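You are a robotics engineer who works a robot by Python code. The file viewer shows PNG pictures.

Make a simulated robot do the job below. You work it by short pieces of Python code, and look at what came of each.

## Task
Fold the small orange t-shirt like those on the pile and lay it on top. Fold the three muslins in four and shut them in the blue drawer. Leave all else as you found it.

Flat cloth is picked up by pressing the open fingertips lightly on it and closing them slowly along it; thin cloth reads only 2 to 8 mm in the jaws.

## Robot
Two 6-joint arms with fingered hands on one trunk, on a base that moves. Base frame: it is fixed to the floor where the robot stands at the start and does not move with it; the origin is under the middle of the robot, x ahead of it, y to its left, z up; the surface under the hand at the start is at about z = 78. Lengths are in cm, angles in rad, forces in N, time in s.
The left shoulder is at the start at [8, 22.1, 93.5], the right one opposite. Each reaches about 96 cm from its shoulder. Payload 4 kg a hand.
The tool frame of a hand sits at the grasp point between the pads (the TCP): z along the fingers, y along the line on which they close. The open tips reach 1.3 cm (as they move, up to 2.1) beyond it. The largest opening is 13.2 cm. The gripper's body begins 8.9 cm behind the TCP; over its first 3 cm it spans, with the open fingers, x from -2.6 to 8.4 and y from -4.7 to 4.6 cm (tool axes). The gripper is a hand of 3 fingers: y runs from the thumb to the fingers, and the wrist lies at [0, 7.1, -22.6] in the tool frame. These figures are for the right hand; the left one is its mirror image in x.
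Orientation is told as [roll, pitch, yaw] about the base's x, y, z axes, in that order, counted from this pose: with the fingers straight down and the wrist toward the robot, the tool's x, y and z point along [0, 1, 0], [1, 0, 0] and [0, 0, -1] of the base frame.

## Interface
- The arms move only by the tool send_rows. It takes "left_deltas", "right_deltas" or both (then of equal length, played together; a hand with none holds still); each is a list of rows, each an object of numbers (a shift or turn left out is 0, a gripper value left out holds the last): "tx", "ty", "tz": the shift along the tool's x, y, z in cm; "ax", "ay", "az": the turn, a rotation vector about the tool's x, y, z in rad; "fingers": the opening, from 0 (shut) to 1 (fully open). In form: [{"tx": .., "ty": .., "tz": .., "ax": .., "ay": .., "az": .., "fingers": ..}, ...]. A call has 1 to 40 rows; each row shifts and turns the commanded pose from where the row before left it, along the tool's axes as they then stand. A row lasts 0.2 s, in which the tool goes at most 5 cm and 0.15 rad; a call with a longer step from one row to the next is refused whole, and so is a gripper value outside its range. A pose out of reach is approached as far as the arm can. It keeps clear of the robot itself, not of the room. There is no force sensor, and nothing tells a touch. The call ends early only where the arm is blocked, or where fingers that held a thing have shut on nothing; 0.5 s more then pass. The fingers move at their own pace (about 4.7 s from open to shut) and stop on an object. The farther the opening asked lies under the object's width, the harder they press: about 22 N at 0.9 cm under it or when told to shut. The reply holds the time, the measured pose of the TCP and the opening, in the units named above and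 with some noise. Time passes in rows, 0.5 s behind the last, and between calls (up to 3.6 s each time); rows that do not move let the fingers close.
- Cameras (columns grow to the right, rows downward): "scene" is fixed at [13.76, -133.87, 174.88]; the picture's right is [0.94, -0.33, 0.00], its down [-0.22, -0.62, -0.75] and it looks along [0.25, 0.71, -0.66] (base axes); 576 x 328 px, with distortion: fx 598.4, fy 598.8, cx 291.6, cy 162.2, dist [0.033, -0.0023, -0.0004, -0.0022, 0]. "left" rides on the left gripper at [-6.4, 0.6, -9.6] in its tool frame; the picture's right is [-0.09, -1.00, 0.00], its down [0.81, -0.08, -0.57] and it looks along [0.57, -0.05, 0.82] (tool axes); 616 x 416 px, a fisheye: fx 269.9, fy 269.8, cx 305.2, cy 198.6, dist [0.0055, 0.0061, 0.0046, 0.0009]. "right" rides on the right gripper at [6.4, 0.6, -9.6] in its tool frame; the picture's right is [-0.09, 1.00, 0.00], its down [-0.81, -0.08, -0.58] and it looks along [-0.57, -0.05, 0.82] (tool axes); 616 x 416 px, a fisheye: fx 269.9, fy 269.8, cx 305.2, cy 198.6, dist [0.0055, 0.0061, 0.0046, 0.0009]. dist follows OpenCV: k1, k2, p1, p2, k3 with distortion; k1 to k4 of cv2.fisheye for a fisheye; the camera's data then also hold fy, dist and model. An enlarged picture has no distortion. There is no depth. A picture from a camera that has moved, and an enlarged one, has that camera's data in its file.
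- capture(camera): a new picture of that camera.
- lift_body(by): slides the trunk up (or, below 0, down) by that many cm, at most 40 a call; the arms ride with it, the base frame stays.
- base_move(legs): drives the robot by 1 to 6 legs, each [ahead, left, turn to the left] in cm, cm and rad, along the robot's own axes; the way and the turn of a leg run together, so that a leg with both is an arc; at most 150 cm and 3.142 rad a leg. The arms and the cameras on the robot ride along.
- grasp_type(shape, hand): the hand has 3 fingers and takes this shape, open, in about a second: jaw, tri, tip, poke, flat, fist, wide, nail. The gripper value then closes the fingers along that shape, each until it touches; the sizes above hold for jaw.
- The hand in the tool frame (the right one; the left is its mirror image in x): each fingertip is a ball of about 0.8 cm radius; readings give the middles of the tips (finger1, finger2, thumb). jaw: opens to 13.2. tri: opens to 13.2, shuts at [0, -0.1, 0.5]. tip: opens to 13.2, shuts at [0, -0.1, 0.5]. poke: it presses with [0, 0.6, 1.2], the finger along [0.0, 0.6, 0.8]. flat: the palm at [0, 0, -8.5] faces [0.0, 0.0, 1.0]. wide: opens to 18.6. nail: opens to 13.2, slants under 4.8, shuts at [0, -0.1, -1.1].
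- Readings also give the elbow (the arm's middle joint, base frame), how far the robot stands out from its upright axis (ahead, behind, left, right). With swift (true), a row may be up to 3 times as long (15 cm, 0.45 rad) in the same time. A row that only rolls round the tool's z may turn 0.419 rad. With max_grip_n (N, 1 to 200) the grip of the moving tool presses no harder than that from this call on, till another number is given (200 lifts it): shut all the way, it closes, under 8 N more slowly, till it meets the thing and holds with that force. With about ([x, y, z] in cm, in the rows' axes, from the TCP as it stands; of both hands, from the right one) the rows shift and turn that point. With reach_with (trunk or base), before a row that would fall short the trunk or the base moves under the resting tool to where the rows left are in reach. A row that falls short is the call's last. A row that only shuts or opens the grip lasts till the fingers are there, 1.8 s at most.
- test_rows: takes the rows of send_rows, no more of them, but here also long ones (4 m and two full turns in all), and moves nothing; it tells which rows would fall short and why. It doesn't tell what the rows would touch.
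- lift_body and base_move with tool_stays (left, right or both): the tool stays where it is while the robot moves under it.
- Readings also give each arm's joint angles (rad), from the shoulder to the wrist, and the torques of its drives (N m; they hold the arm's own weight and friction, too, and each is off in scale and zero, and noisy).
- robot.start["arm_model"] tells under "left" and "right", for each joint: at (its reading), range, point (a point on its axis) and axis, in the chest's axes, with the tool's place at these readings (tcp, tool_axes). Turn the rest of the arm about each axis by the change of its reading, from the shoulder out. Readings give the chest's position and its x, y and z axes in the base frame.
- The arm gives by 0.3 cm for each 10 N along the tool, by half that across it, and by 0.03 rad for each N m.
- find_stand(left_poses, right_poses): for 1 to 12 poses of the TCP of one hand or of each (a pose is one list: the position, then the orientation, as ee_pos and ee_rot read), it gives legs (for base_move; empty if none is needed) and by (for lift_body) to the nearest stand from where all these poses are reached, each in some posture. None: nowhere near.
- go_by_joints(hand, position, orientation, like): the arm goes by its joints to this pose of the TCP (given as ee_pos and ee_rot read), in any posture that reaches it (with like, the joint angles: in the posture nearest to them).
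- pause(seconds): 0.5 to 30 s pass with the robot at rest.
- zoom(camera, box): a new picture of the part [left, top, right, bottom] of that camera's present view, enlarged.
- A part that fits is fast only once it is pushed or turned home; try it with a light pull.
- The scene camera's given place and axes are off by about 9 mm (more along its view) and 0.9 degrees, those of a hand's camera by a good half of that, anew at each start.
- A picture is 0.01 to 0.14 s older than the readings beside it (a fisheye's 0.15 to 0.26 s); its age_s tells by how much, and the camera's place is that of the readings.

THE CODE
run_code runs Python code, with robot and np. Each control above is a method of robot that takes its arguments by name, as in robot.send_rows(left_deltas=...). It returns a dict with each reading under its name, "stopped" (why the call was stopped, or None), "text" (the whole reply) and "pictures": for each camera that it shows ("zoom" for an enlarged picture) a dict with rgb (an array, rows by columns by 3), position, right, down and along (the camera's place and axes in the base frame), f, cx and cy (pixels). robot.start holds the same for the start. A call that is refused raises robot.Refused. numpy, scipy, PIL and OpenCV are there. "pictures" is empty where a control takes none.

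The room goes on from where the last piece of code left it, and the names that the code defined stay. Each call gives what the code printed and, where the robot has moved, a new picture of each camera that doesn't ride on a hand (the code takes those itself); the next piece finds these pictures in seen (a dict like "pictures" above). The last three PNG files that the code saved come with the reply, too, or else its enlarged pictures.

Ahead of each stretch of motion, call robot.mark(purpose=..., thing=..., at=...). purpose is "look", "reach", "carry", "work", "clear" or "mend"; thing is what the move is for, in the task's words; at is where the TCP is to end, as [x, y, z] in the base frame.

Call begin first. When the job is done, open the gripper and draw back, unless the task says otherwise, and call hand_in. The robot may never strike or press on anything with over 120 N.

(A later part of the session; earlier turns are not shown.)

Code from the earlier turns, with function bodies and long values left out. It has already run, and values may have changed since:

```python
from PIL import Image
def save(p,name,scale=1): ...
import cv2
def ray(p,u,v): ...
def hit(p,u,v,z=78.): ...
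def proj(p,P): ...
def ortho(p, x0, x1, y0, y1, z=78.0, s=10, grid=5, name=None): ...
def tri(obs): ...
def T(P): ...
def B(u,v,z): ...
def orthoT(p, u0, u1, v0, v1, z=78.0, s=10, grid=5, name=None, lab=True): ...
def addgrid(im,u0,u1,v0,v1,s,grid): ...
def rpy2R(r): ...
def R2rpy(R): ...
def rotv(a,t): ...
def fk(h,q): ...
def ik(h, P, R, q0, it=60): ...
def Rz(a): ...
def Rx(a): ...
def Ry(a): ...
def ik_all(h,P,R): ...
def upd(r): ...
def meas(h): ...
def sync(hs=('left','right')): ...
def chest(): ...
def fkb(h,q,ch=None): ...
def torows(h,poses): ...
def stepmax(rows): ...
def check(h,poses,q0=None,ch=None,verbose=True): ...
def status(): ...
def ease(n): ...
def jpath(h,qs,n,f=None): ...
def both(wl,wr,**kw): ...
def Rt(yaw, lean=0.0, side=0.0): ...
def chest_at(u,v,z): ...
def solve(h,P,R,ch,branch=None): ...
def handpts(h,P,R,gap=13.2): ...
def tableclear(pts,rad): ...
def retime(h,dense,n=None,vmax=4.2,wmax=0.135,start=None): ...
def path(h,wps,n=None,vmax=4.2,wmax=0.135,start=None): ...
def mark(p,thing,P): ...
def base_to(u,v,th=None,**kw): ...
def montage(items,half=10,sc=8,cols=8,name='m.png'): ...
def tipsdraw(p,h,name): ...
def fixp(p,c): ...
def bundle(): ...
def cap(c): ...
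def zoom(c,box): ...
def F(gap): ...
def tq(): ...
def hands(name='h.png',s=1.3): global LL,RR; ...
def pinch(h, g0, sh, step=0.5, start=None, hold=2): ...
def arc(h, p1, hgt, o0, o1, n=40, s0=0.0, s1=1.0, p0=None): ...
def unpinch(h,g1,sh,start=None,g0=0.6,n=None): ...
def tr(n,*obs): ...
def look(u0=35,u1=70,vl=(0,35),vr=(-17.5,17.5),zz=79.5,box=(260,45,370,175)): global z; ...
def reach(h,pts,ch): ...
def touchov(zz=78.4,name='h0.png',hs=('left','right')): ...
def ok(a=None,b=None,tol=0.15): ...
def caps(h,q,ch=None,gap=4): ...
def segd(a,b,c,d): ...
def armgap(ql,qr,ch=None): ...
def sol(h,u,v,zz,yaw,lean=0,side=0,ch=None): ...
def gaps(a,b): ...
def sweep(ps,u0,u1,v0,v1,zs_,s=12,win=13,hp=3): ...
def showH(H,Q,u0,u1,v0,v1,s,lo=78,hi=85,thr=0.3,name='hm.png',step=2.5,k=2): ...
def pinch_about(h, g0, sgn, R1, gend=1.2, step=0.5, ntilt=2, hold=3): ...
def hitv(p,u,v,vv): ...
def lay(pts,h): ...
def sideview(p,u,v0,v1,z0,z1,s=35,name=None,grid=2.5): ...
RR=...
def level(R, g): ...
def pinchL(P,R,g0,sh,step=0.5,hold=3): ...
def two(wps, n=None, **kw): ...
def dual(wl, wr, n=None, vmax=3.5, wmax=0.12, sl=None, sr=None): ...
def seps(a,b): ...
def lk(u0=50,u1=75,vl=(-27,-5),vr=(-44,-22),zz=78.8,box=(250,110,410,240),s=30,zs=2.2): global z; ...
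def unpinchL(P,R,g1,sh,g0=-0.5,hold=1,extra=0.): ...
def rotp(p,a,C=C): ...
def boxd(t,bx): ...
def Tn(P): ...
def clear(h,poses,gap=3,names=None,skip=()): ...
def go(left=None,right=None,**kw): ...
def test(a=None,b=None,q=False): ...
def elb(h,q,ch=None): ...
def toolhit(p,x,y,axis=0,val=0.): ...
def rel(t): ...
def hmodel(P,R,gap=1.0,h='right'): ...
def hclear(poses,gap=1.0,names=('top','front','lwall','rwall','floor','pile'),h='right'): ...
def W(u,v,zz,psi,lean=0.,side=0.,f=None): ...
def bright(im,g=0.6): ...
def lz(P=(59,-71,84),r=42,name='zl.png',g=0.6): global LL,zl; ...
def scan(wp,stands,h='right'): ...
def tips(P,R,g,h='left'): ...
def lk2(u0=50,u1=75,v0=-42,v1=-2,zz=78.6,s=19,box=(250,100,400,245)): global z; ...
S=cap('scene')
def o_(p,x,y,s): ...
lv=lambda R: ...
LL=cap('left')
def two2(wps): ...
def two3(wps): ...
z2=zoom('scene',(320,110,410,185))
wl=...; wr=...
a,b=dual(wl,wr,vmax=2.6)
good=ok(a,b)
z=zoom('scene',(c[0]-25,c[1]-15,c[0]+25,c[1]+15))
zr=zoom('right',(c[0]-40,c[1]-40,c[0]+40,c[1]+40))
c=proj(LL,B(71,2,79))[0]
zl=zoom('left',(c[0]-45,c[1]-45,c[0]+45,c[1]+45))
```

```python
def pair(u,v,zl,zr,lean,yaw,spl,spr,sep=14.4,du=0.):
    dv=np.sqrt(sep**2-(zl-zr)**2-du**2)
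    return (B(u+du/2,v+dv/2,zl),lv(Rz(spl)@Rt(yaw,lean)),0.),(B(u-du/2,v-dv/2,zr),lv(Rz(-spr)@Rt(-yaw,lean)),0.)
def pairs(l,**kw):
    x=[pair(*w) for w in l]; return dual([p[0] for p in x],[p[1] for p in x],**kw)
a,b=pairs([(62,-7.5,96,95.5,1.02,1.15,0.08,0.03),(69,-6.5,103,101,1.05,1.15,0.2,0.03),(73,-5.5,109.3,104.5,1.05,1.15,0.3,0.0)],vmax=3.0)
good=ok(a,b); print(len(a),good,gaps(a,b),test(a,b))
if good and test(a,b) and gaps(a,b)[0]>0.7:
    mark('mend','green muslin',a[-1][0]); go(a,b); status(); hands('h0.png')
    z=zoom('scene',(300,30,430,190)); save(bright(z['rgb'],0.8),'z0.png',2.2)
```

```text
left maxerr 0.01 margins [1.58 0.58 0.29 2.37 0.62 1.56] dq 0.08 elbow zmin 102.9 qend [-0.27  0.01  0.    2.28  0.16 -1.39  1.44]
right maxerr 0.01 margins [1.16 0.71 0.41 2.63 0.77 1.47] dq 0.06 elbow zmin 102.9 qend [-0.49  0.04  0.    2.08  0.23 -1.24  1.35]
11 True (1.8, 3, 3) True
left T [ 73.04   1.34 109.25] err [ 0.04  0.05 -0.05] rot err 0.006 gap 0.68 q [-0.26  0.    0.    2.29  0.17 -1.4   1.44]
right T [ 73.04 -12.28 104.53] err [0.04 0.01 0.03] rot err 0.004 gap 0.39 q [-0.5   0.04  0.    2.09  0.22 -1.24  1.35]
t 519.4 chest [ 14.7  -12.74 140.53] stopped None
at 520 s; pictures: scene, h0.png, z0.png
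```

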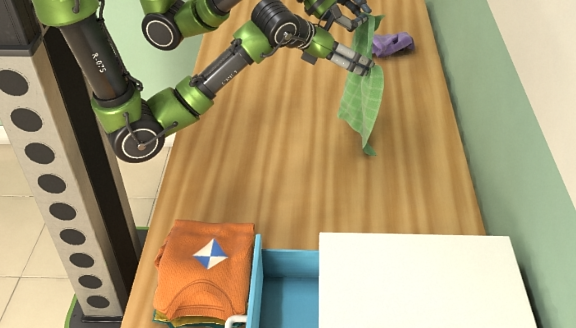

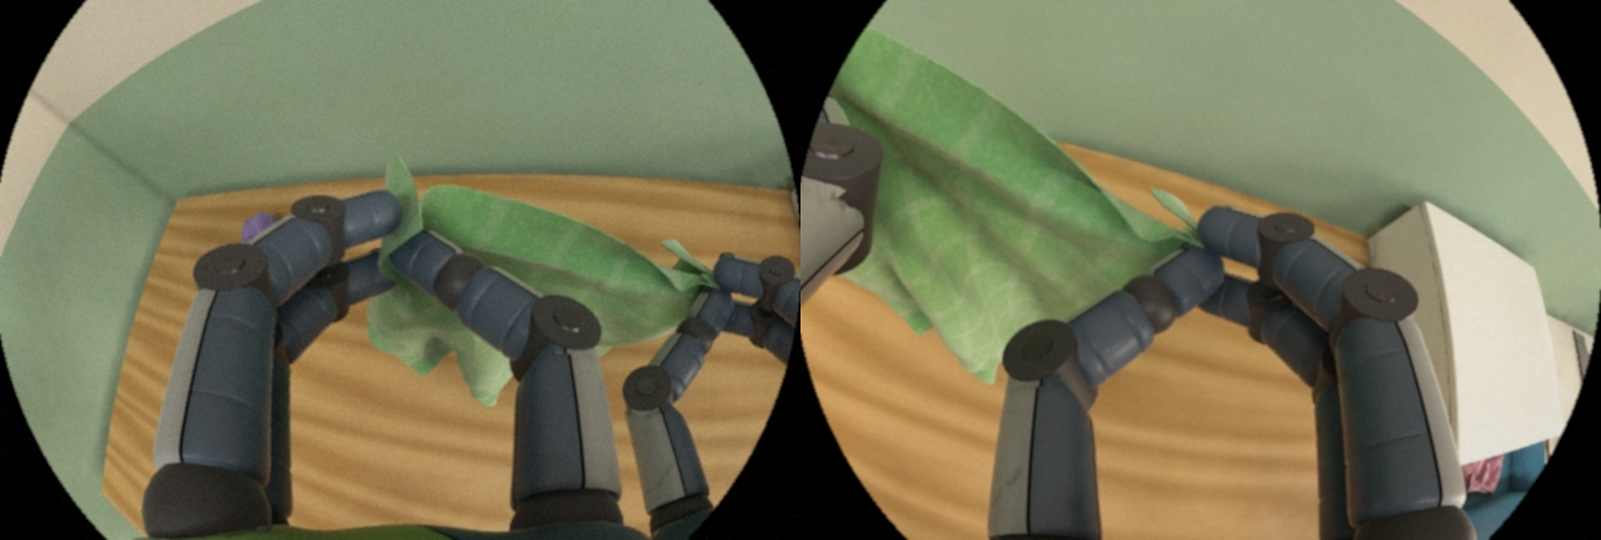

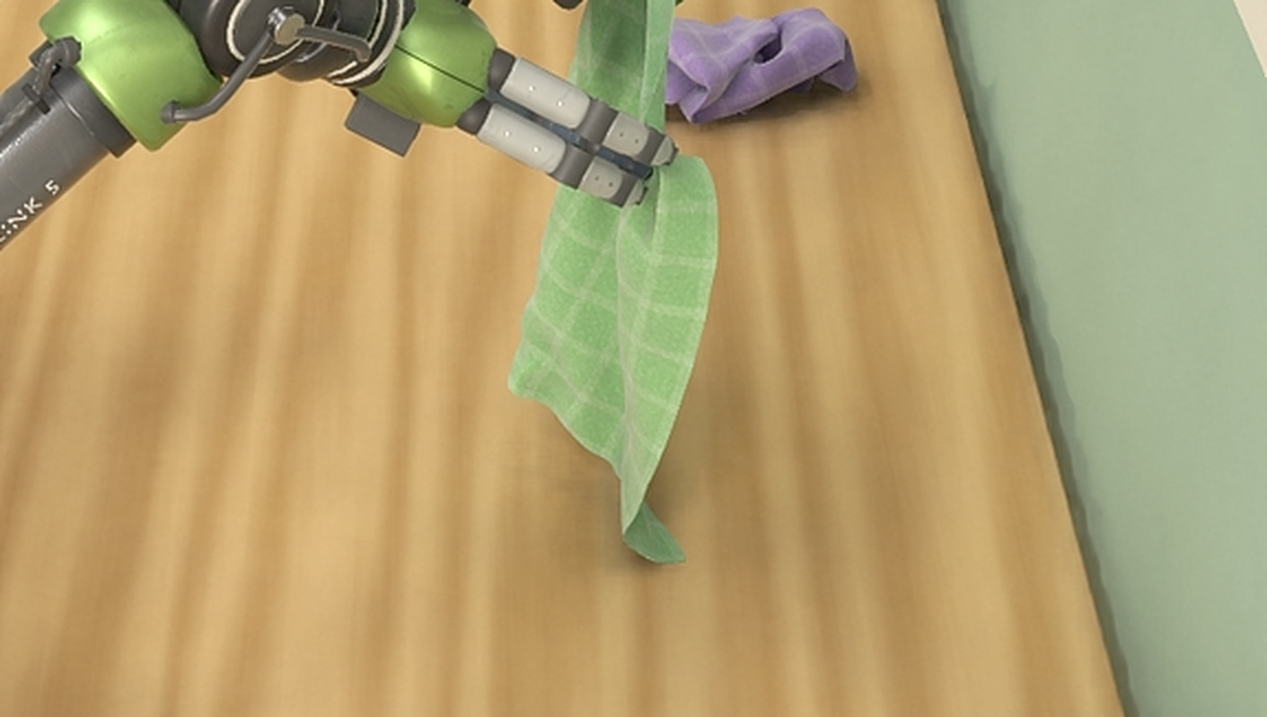

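```python
def pairs(l,**kw):
    x=[pair(*w[:8],du=w[8] if len(w)>8 else 0.) for w in l]; return dual([p[0] for p in x],[p[1] for p in x],**kw)
a,b=pairs([(72.5,-6,106.6,104.7,1.05,1.15,0.3,0.0,-1.5),(70,-8.3,105.2,104.2,1.05,1.15,0.3,0.0,-3.5),(67,-10.3,103.2,102.6,1.05,1.15,0.27,0.0,-3.5),(63.5,-11,100,99.8,1.05,1.15,0.2,0.0,-2.5),(59.5,-11,96,96,1.03,1.15,0.12,0.0,-1.2),(55,-11,91.3,91.3,1.0,1.15,0.03,0.0,0)],vmax=2.4)
good=ok(a,b); print(len(a),good,gaps(a,b),test(a,b),seps(a,b))
if good and test(a,b) and gaps(a,b)[0]>0.7:
    mark('mend','green muslin',a[-1][0]); go(a,b); status()
    lk2(52,82,-29,9,78.5,19,(285,90,415,195))
```

```text
left maxerr 0.01 margins [1.34 0.56 0.24 2.61 0.64 1.42] dq 0.06 elbow zmin 102.8 qend [-0.53 -0.59  0.    2.22  0.25 -0.79  1.3 ]
right maxerr 0.02 margins [1.21 0.61 0.31 2.57 0.76 1.55] dq 0.07 elbow zmin 102.9 qend [-0.66 -0.54  0.    2.2   0.15 -0.79  1.45]
15 True (1.5, 3, 3) True [14.4, 14.3, 14.5, 14.4, 14.4, 14.4, 14.4, 14.4, 14.4, 14.4, 14.4, 14.4, 14.4, 14.4, 14.4]
left T [55.   -3.77 91.27] err [-0.    0.03 -0.03] rot err 0.003 gap 0.68 q [-0.53 -0.59  0.    2.22  0.25 -0.79  1.3 ]
right T [ 54.99 -18.12  91.32] err [-0.01  0.08  0.02] rot err 0.005 gap 0.39 q [-0.66 -0.54  0.    2.2   0.15 -0.8   1.45]
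t 528.2 chest [ 14.48 -12.76 140.53] stopped None
at 529 s; pictures: scene, h0.png, z0.png, o1.png
```

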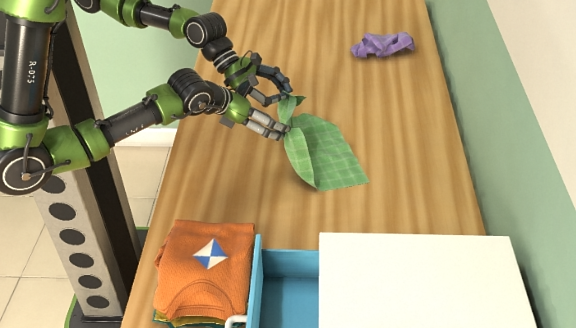

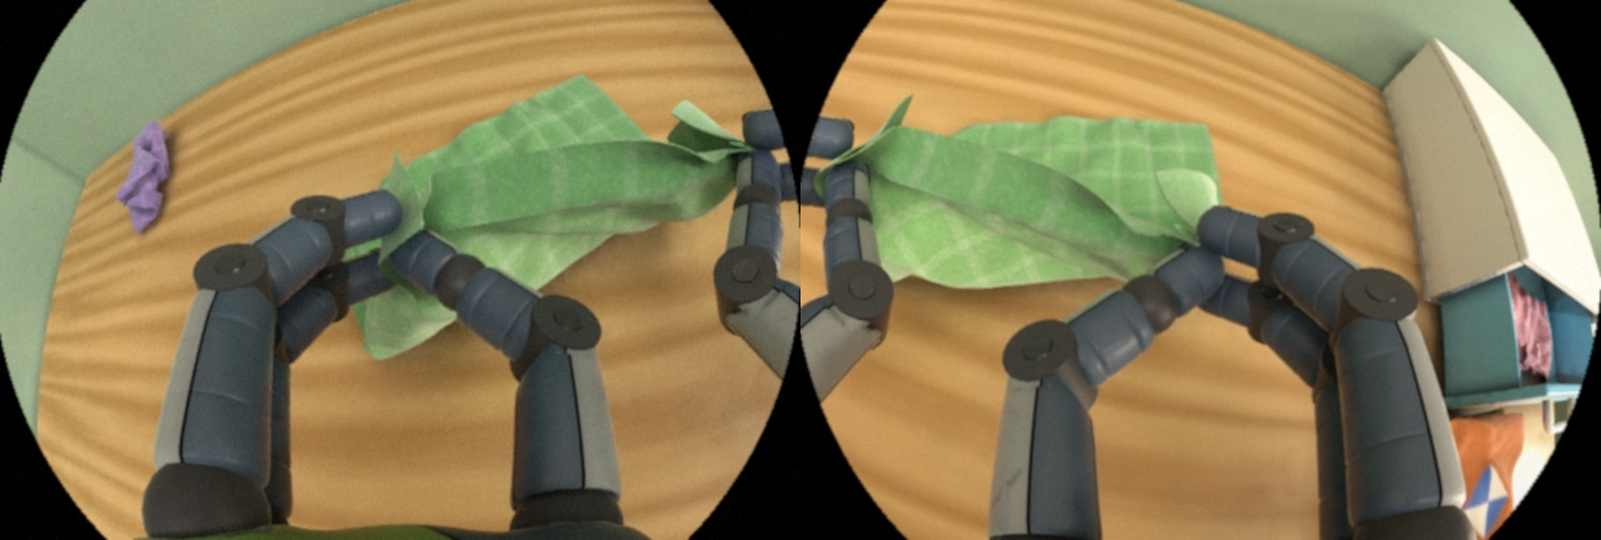

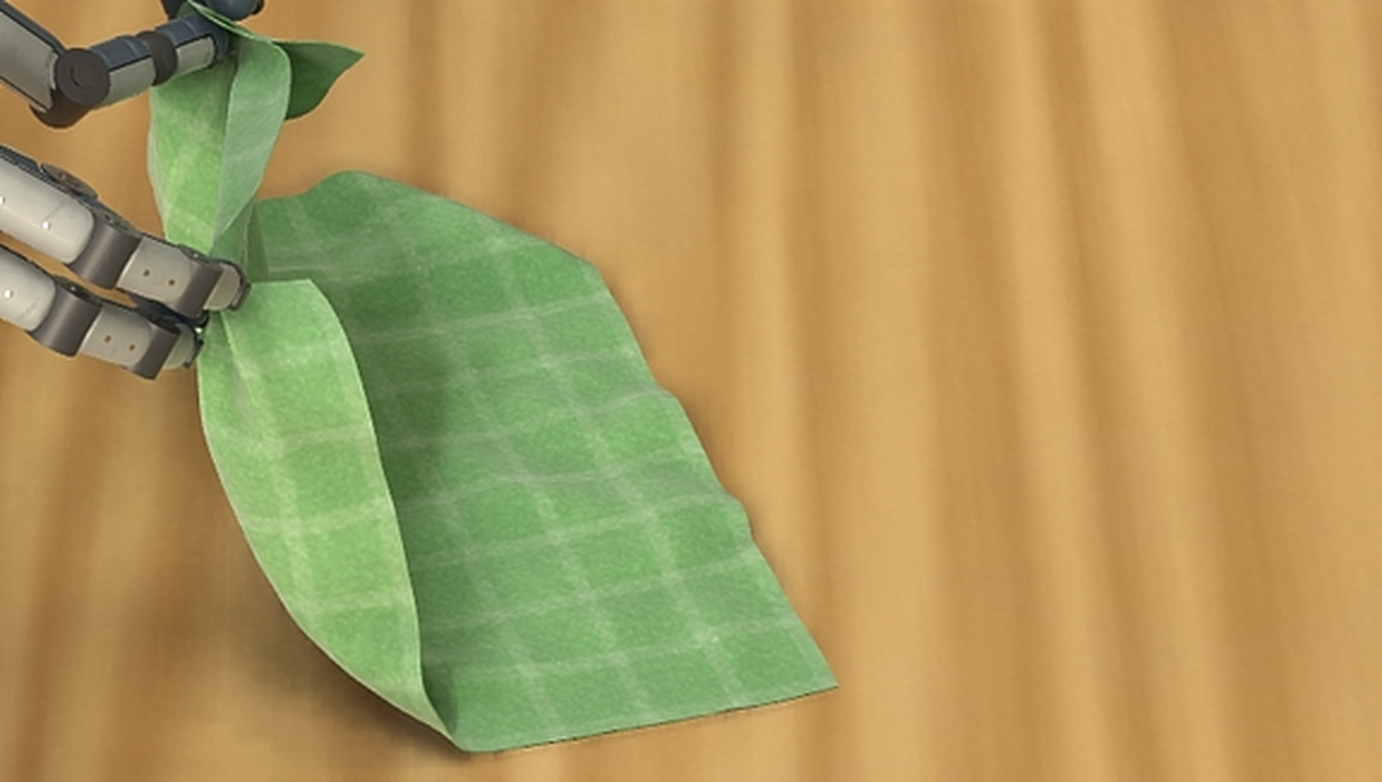

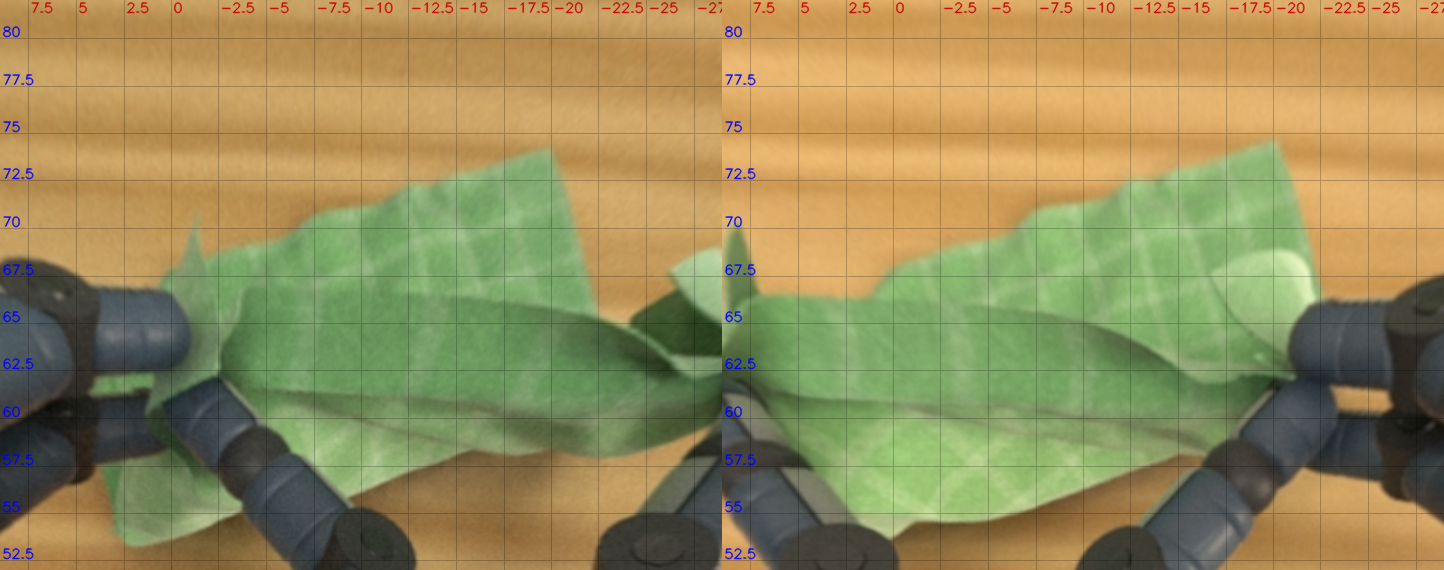

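```python
def pr(u,v,zz,leanl,leanr,yawl,yawr,du=0.,dz=0.,spl=0.,spr=0.,sep=14.4):
    dv=np.sqrt(sep**2-dz**2-du**2); rot=-np.arctan2(du,dv)*0.5
    return (B(u+du/2,v+dv/2,zz+dz/2),lv(Rz(spl+rot)@Rt(yawl,leanl)),0.),(B(u-du/2,v-dv/2,zz-dz/2),lv(Rz(-spr+rot)@Rt(-yawr,leanr)),0.)
def prs(l,**kw): return dual([p[0] for p in l],[p[1] for p in l],**kw)
a,b=prs([pr(62,-10.5,97,1.1,1.03,1.15,1.15,1,spl=0.05),pr(70,-9.5,104,1.25,1.05,1.15,1.15,3,spl=0.1,spr=0.05),pr(76,-9,109.5,1.35,1.05,1.15,1.15,5.5,spl=0.12,spr=0.08)],vmax=3.0)
good=ok(a,b); print(len(a),good,gaps(a,b),test(a,b))
if good and test(a,b) and gaps(a,b)[0]>0.7:
    mark('mend','green muslin',a[-1][0]); go(a,b); status(); hands('h0.png')
    z=zoom('scene',(300,20,450,180)); save(bright(z['rgb'],0.8),'z0.png',2.2)
    z2=zoom('scene',(330,95,440,170)); save(bright(z2['rgb'],0.8),'z1.png',2.0)
```

```text
left maxerr 0.01 margins [1.36 0.58 0.33 2.26 0.9  1.73] dq 0.07 elbow zmin 102.9 qend [-0.14  0.    0.    2.09  0.6  -1.1   0.8 ]
right maxerr 0.01 margins [1.23 0.63 0.33 2.68 0.65 1.37] dq 0.07 elbow zmin 102.9 qend [-0.54  0.12  0.    2.15 -0.05 -1.36  1.64]
12 True (2.1, 7, 7) True
left T [ 78.78  -2.32 109.44] err [ 0.03  0.02 -0.06] rot err 0.005 gap 0.68 q [-0.13 -0.    0.    2.1   0.6  -1.11  0.8 ]
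right T [ 73.34 -15.6  109.46] err [ 0.09  0.05 -0.04] rot err 0.006 gap 0.37 q [-0.55  0.12  0.    2.16 -0.05 -1.37  1.64]
t 536.1 chest [ 14.71 -12.72 140.53] stopped None
at 537 s; pictures: scene, h0.png, z0.png, z1.png
```

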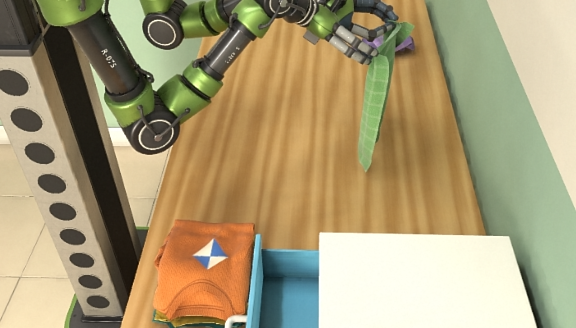

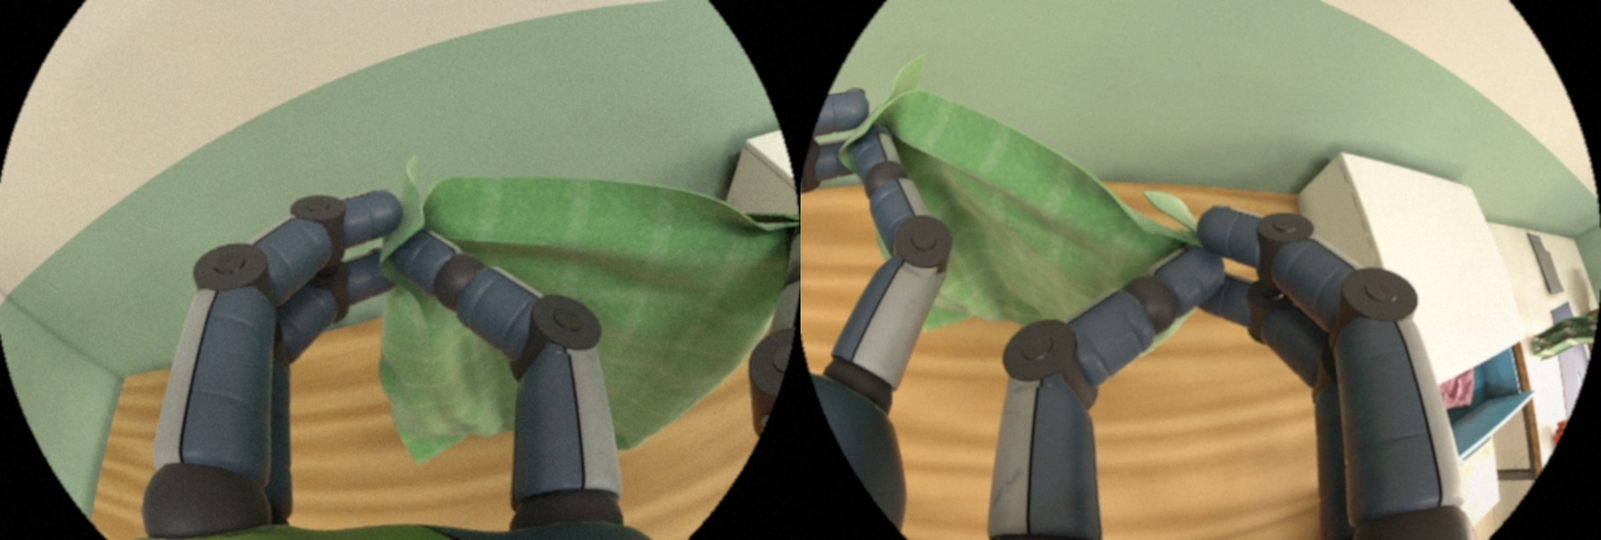

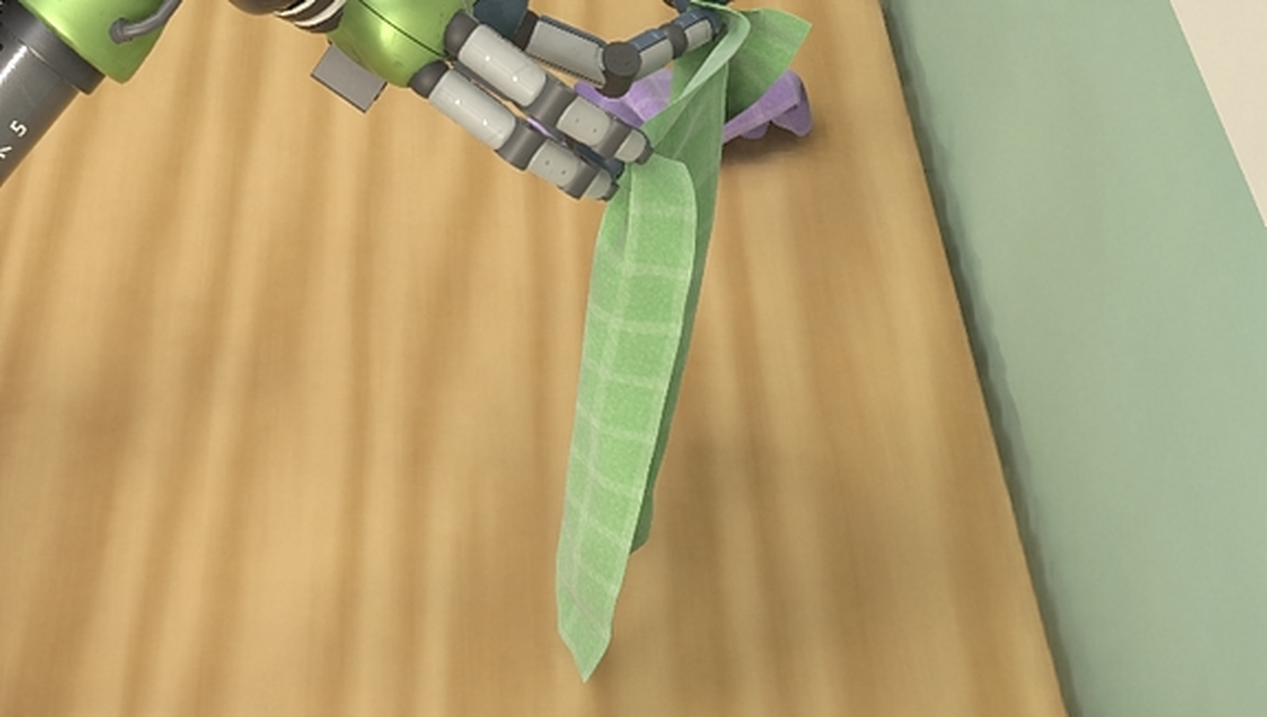

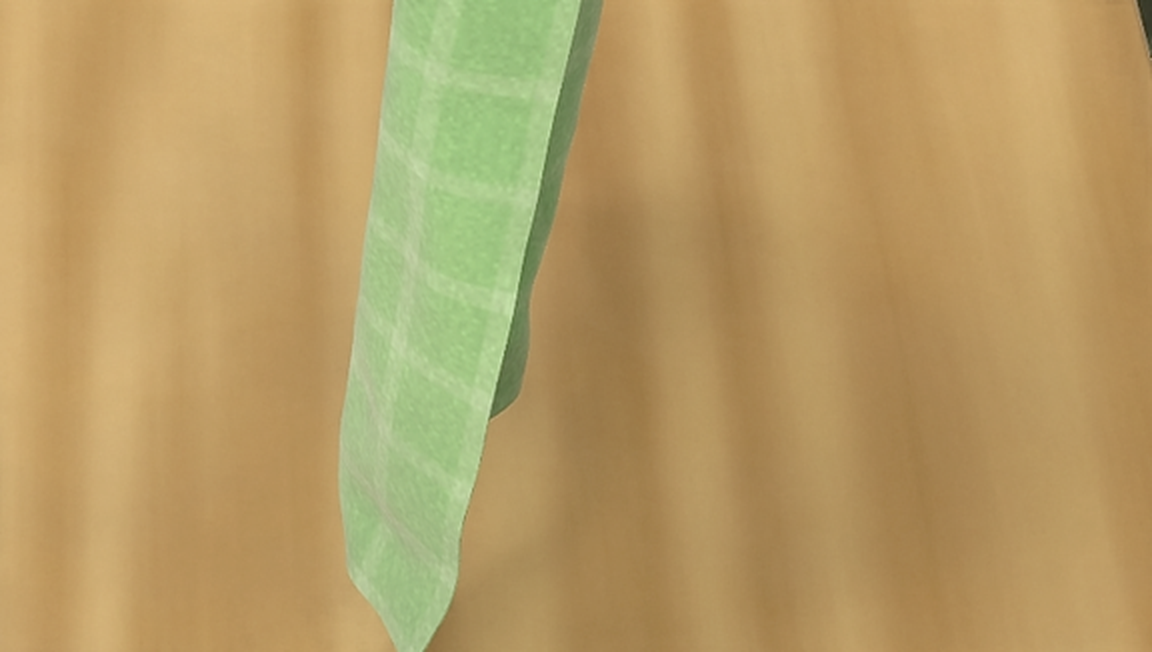

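```python
zl=zoom('left',(270,255,410,385)); zr=zoom('right',(60,190,160,290)); save(bright(np.hstack([zl['rgb'],zr['rgb']]),0.8),'h0.png',1.3)
tr('C',o_(LL,420,462,1.3),o_(RR,925-801,330,1.3))
```

```text
C [76.84  4.63 84.73] [0.05 0.05]
at 541 s; pictures: h0.png
```

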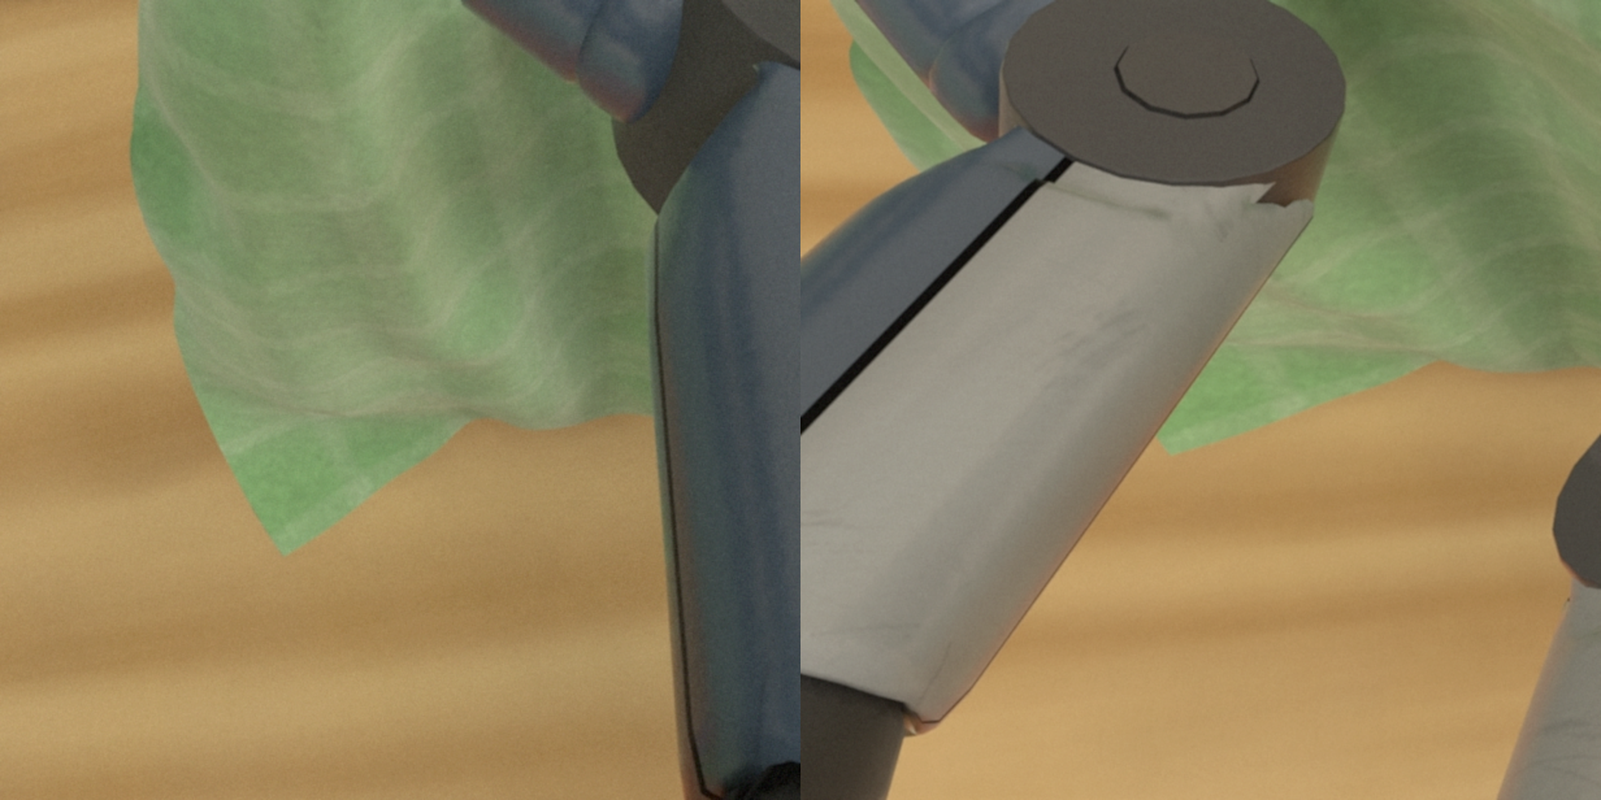

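```python
zl_a=zl
robot.pause(seconds=20)
zl=zoom('left',(270,255,410,385)); save(bright(np.hstack([zl_a['rgb'],zl['rgb']]),0.8),'h0.png',1.3)
```

```text
at 565 s; pictures: scene, h0.png
```

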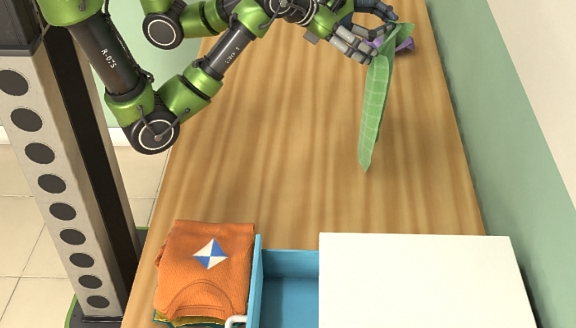

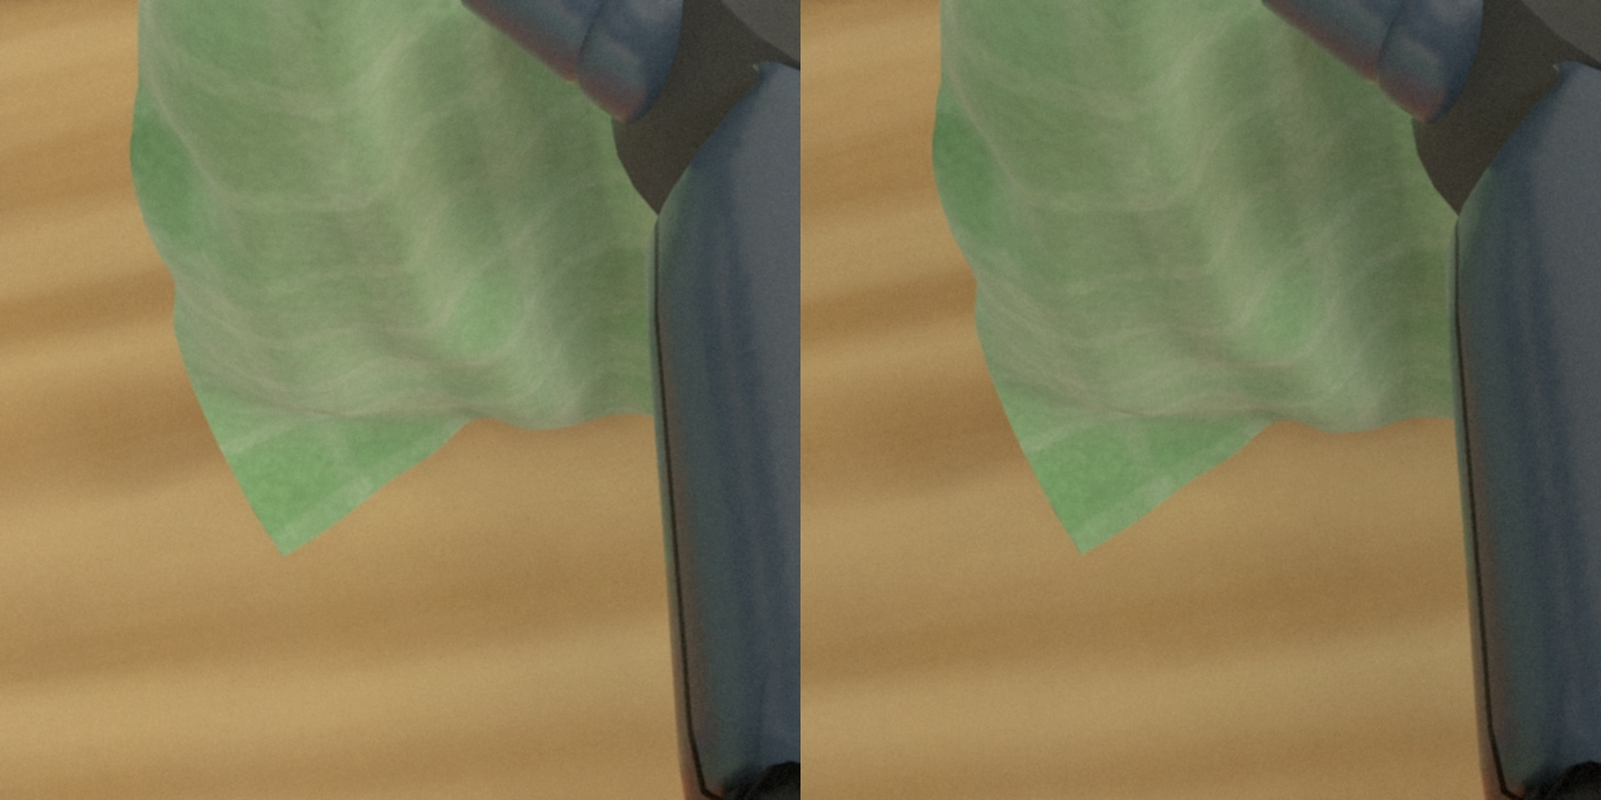

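```python
zr=zoom('right',(60,190,160,290)); hands('h0.png')
tr('C',o_(zl,286,555,1.3),o_(zr,1170-801,455,1.3))
tr('crease end',o_(zl,470,420,1.3),o_(zr,1440-801,362,1.3))
z=zoom('scene',(300,20,450,180))
for vv in (-24,-22,-20): print(hitv(z,585/2.2,683/2.2,vv))
zl2=zoom('left',(440,240,580,380)); zr2=zoom('right',(220,200,340,320)); save(bright(np.hstack([zl2['rgb'],zr2['rgb']]),0.8),'h1.png',1.3)
```

```text
C [76.6   4.98 83.76] [0.09 0.09]
crease end [79.18  0.19 81.3 ] [0.09 0.09]
[ 73.25 -24.    84.65]
[ 73.5  -22.    82.78]
[ 73.74 -20.    80.9 ]
at 569 s; pictures: h0.png, h1.png
```

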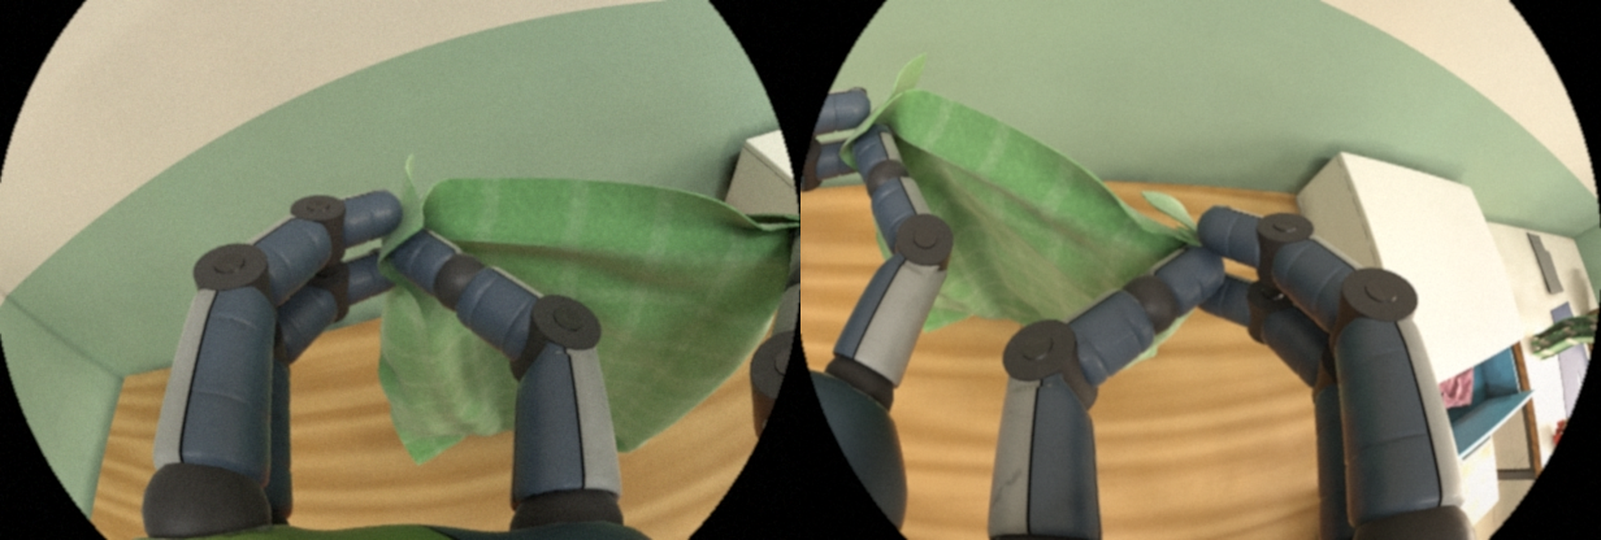

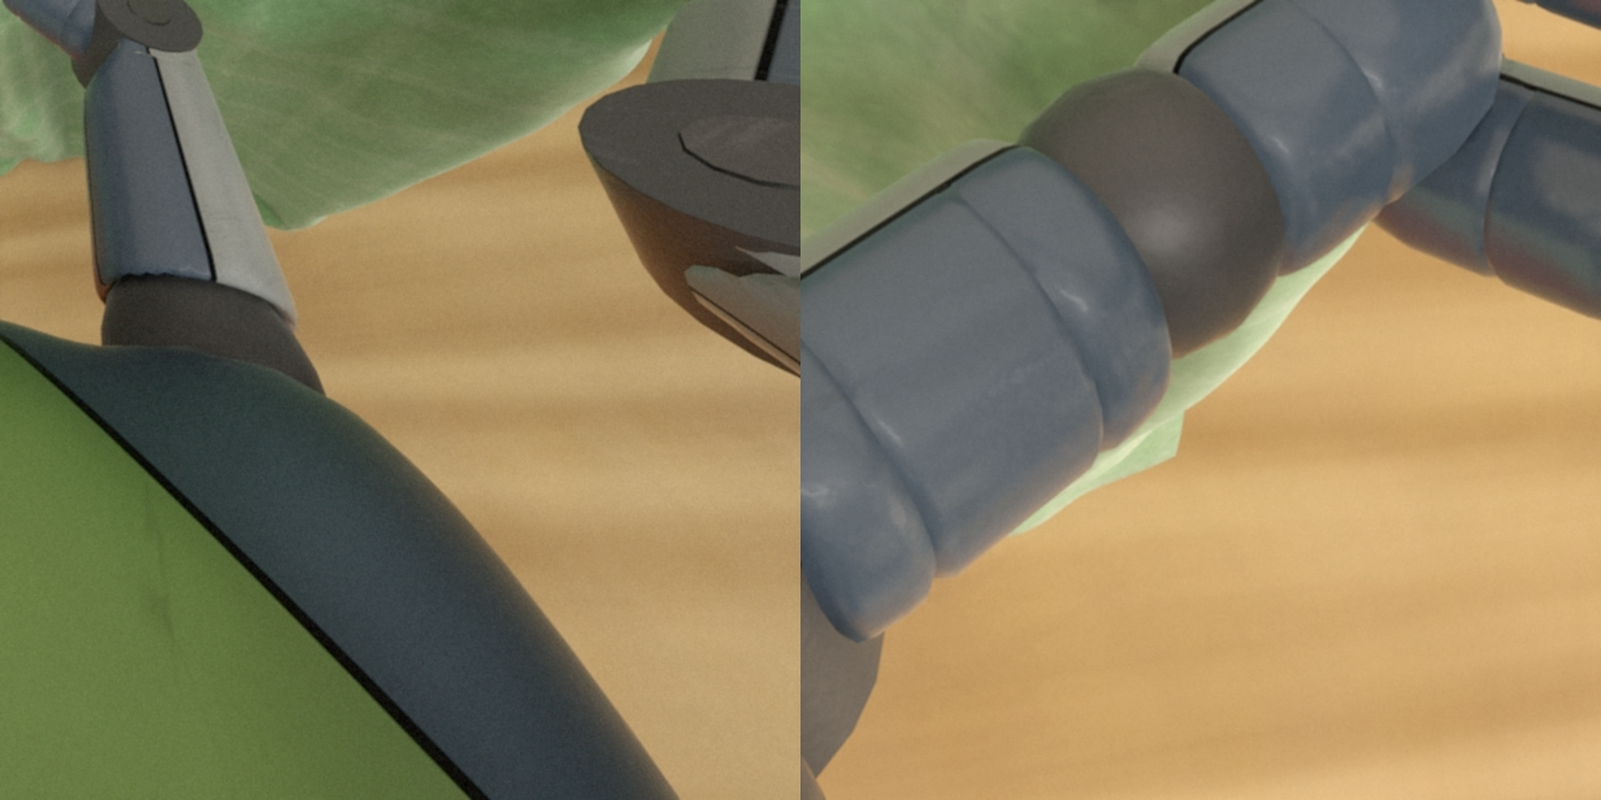

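```python
def simchain(rows,u0=76.,z0=109.5,L=28.2,N=14,tau=0.07,EI=2500.,drag=0.004,damp=0.6,mu=0.6,T_=None):
    # rows: list of (u,z) per 0.2 s ; PBD chain in cm
    dt=1/600; ts=np.arange(len(rows)+1)*0.2; R_=np.array([(u0,z0)]+list(rows)); l=L/N
    x=np.c_[np.full(N+1,u0),z0-l*np.arange(N+1)]; v=np.zeros_like(x); f=[np.array([u0,z0])]*3; out=[]; first=None
    for k in range(int((T_ or ts[-1]+0.7)/dt)):
        t=k*dt; aim=np.array([np.interp(t,ts,R_[:,0]),np.interp(t,ts,R_[:,1])])
        for i in range(3): f[i]=f[i]+((aim if i==0 else f[i-1])-f[i])*dt/tau
        d2=np.zeros_like(x); d2[1:-1]=x[2:]-2*x[1:-1]+x[:-2]; Fb=np.zeros_like(x); Fb[:-2]-=d2[1:-1]; Fb[2:]-=d2[1:-1]; Fb[1:-1]+=2*d2[1:-1]
        tg=np.gradient(x,axis=0); tg/=np.linalg.norm(tg,axis=1)[:,None]; nn=np.c_[-tg[:,1],tg[:,0]]; vn=(v*nn).sum(1)
        a=Fb*EI/l**4+[0,-981]-drag*(np.abs(vn)*vn)[:,None]*nn-damp*v
        v=v+a*dt; p=x+v*dt; p[0]=f[2]
        for it in range(12):
            for s in (0,1):
                i=np.arange(s,N,2); d=p[i+1]-p[i]; n=np.linalg.norm(d,axis=1)[:,None]; c=d*(1-l/n); w=np.where(i==0,0,0.5)[:,None]
                p[i]+=w*c; p[i+1]-=(1-w)*c
        pen=np.maximum(78.2-p[:,1],0); p[:,1]+=pen; sl=p[:,0]-x[:,0]; p[:,0]-=np.sign(sl)*np.minimum(np.abs(sl),mu*pen)
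        v=(p-x)/dt; x=p; d=x[-1]-x[-4]; al=np.degrees(np.arctan2(d[0],-d[1]))
        tipz=x[-2,1]-3.8*np.sin(np.radians(max(al,0)))
        if first is None and min(tipz,x[-1,1])<=78.25: first=(round(t,2),round(al),round(x[-1,0],1),round(v[-2,0]))
        if k%60==0: out.append(x.copy())
    return first,out
import io
def drawsims(cands):
    ims=[]
    for c in cands:
        for tau,drag in ((0.05,0.004),(0.09,0.0),(0.07,0.05)):
            f,o=simchain(c,tau=tau,drag=drag); print(f,'hem max %.1f end %.1f'%(max(q[-1,0] for q in o),o[-1][-1,0]),end=' | ')
            im=np.full((230,330,3),255,np.uint8)
            for j,q in enumerate(o): cv2.polylines(im,[np.c_[(q[:,0]-48)*6,(113-q[:,1])*6].astype(np.int32)],False,(int(255*j/len(o)),0,255-int(255*j/len(o))),1,cv2.LINE_AA)
            ims.append(im)
        print()
    Image.fromarray(np.vstack([np.hstack(ims[i:i+3]) for i in range(0,len(ims),3)])).save('sim.png')
drawsims([[(81,109.5),(86,109),(81,106),(75,101),(68,98),(62,95),(58,92.5),(56,91)],
          [(82,109.5),(88,109),(84,104.5),(76,99),(68,96),(62,94),(58,92),(56,91)],
          [(82,109.5),(88,108.5),(81,102),(72,97.5),(65,95),(60,93),(57,91.5),(56,91)],
          [(80,109.5),(85,109.5),(88,108),(81,102),(72,97.5),(65,95),(60,93),(57,91.5),(56,91)]])
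```

```text
(0.81, 44, np.float64(91.9), -28) hem max 92.2 end 77.4 | (0.9, 28, np.float64(89.2), -26) hem max 89.7 end 76.9 | (0.84, 29, np.float64(89.3), -12) hem max 89.3 end 77.0 | 
(0.76, 38, np.float64(95.8), 0) hem max 95.6 end 76.5 | (0.85, 28, np.float64(93.1), 3) hem max 93.0 end 76.4 | (0.72, 4, np.float64(89.1), 33) hem max 89.8 end 76.9 | 
(0.61, 3, np.float64(89.1), 58) hem max 91.7 end 77.0 | (0.7, 5, np.float64(88.1), 46) hem max 89.3 end 76.8 | (0.65, -5, np.float64(85.8), 41) hem max 87.4 end 72.8 | 
(0.85, 15, np.float64(93.6), 11) hem max 93.9 end 76.8 | (0.93, 16, np.float64(91.9), 8) hem max 92.4 end 77.0 | (0.85, 5, np.float64(89.9), 22) hem max 90.7 end 76.9 |
at 569 s; pictures: sim.png
```

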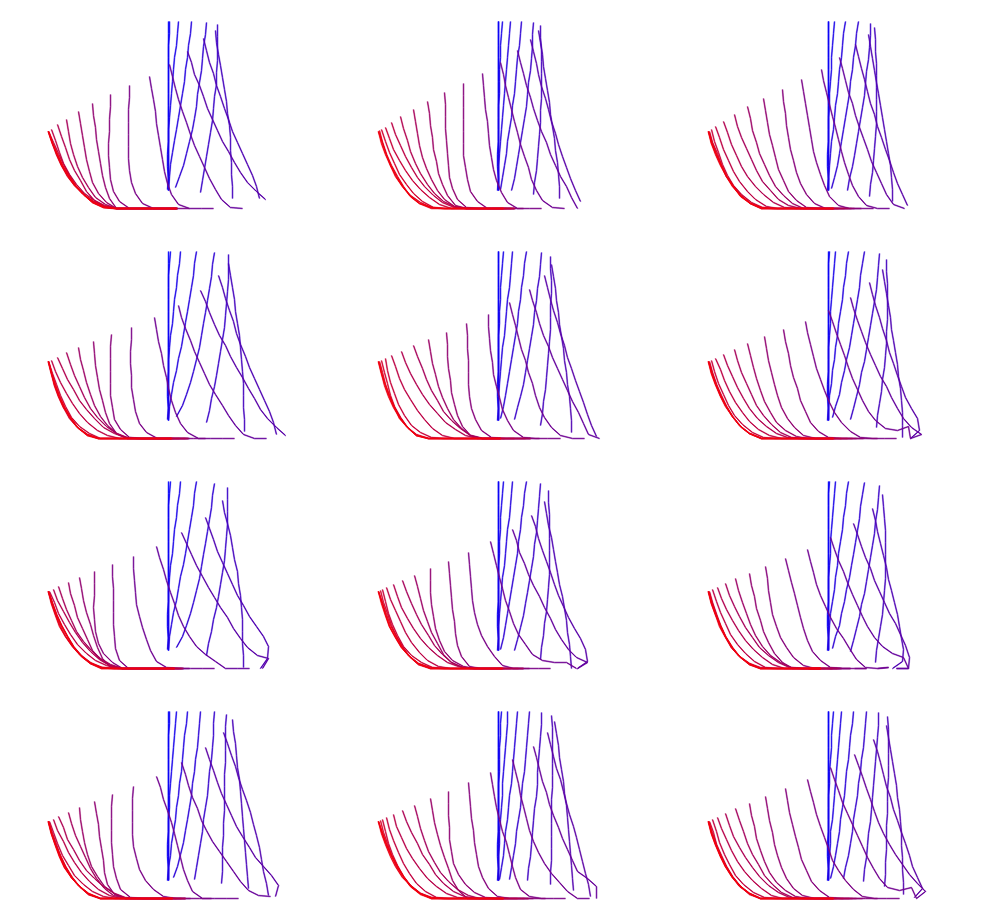

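```python
drawsims([[(82,109.5),(87,110.5),(80,107.5),(71,101),(64,97),(59.5,94),(56.5,92),(55.5,91)],
          [(72,109.5),(76,110),(84,110.5),(84,109.5),(76,104),(68,99),(62,95.5),(58,93),(55.5,91)],
          [(72,109.5),(78,110),(85,110.5),(80,107),(72,101),(65,97),(60,94),(57,92),(55.5,91)],
          [(72,109.5),(71,109.5),(78,110),(85,110.5),(80,107),(72,101),(65,97),(60,94),(57,92),(55.5,91)]])
```

```text
(0.88, 44, np.float64(88.6), -75) hem max 93.2 end 71.3 | (0.96, 31, np.float64(87.0), -62) hem max 91.2 end 73.0 | (0.91, 35, np.float64(87.7), -46) hem max 90.5 end 76.5 | 
(1.19, 54, np.float64(90.1), -79) hem max 94.5 end 71.1 | (1.27, 39, np.float64(88.6), -62) hem max 91.7 end 72.7 | (1.21, 39, np.float64(88.7), -39) hem max 89.8 end 76.9 | 
(1.11, 39, np.float64(89.1), -67) hem max 93.6 end 72.0 | (1.17, 36, np.float64(88.5), -46) hem max 90.5 end 73.7 | (1.1, 34, np.float64(88.3), -22) hem max 88.3 end 76.8 | 
(1.31, 45, np.float64(89.6), -87) hem max 96.1 end 71.2 | (1.38, 38, np.float64(88.7), -67) hem max 92.5 end 72.6 | (1.31, 38, np.float64(88.8), -33) hem max 89.5 end 76.8 |
at 569 s; pictures: sim.png
```

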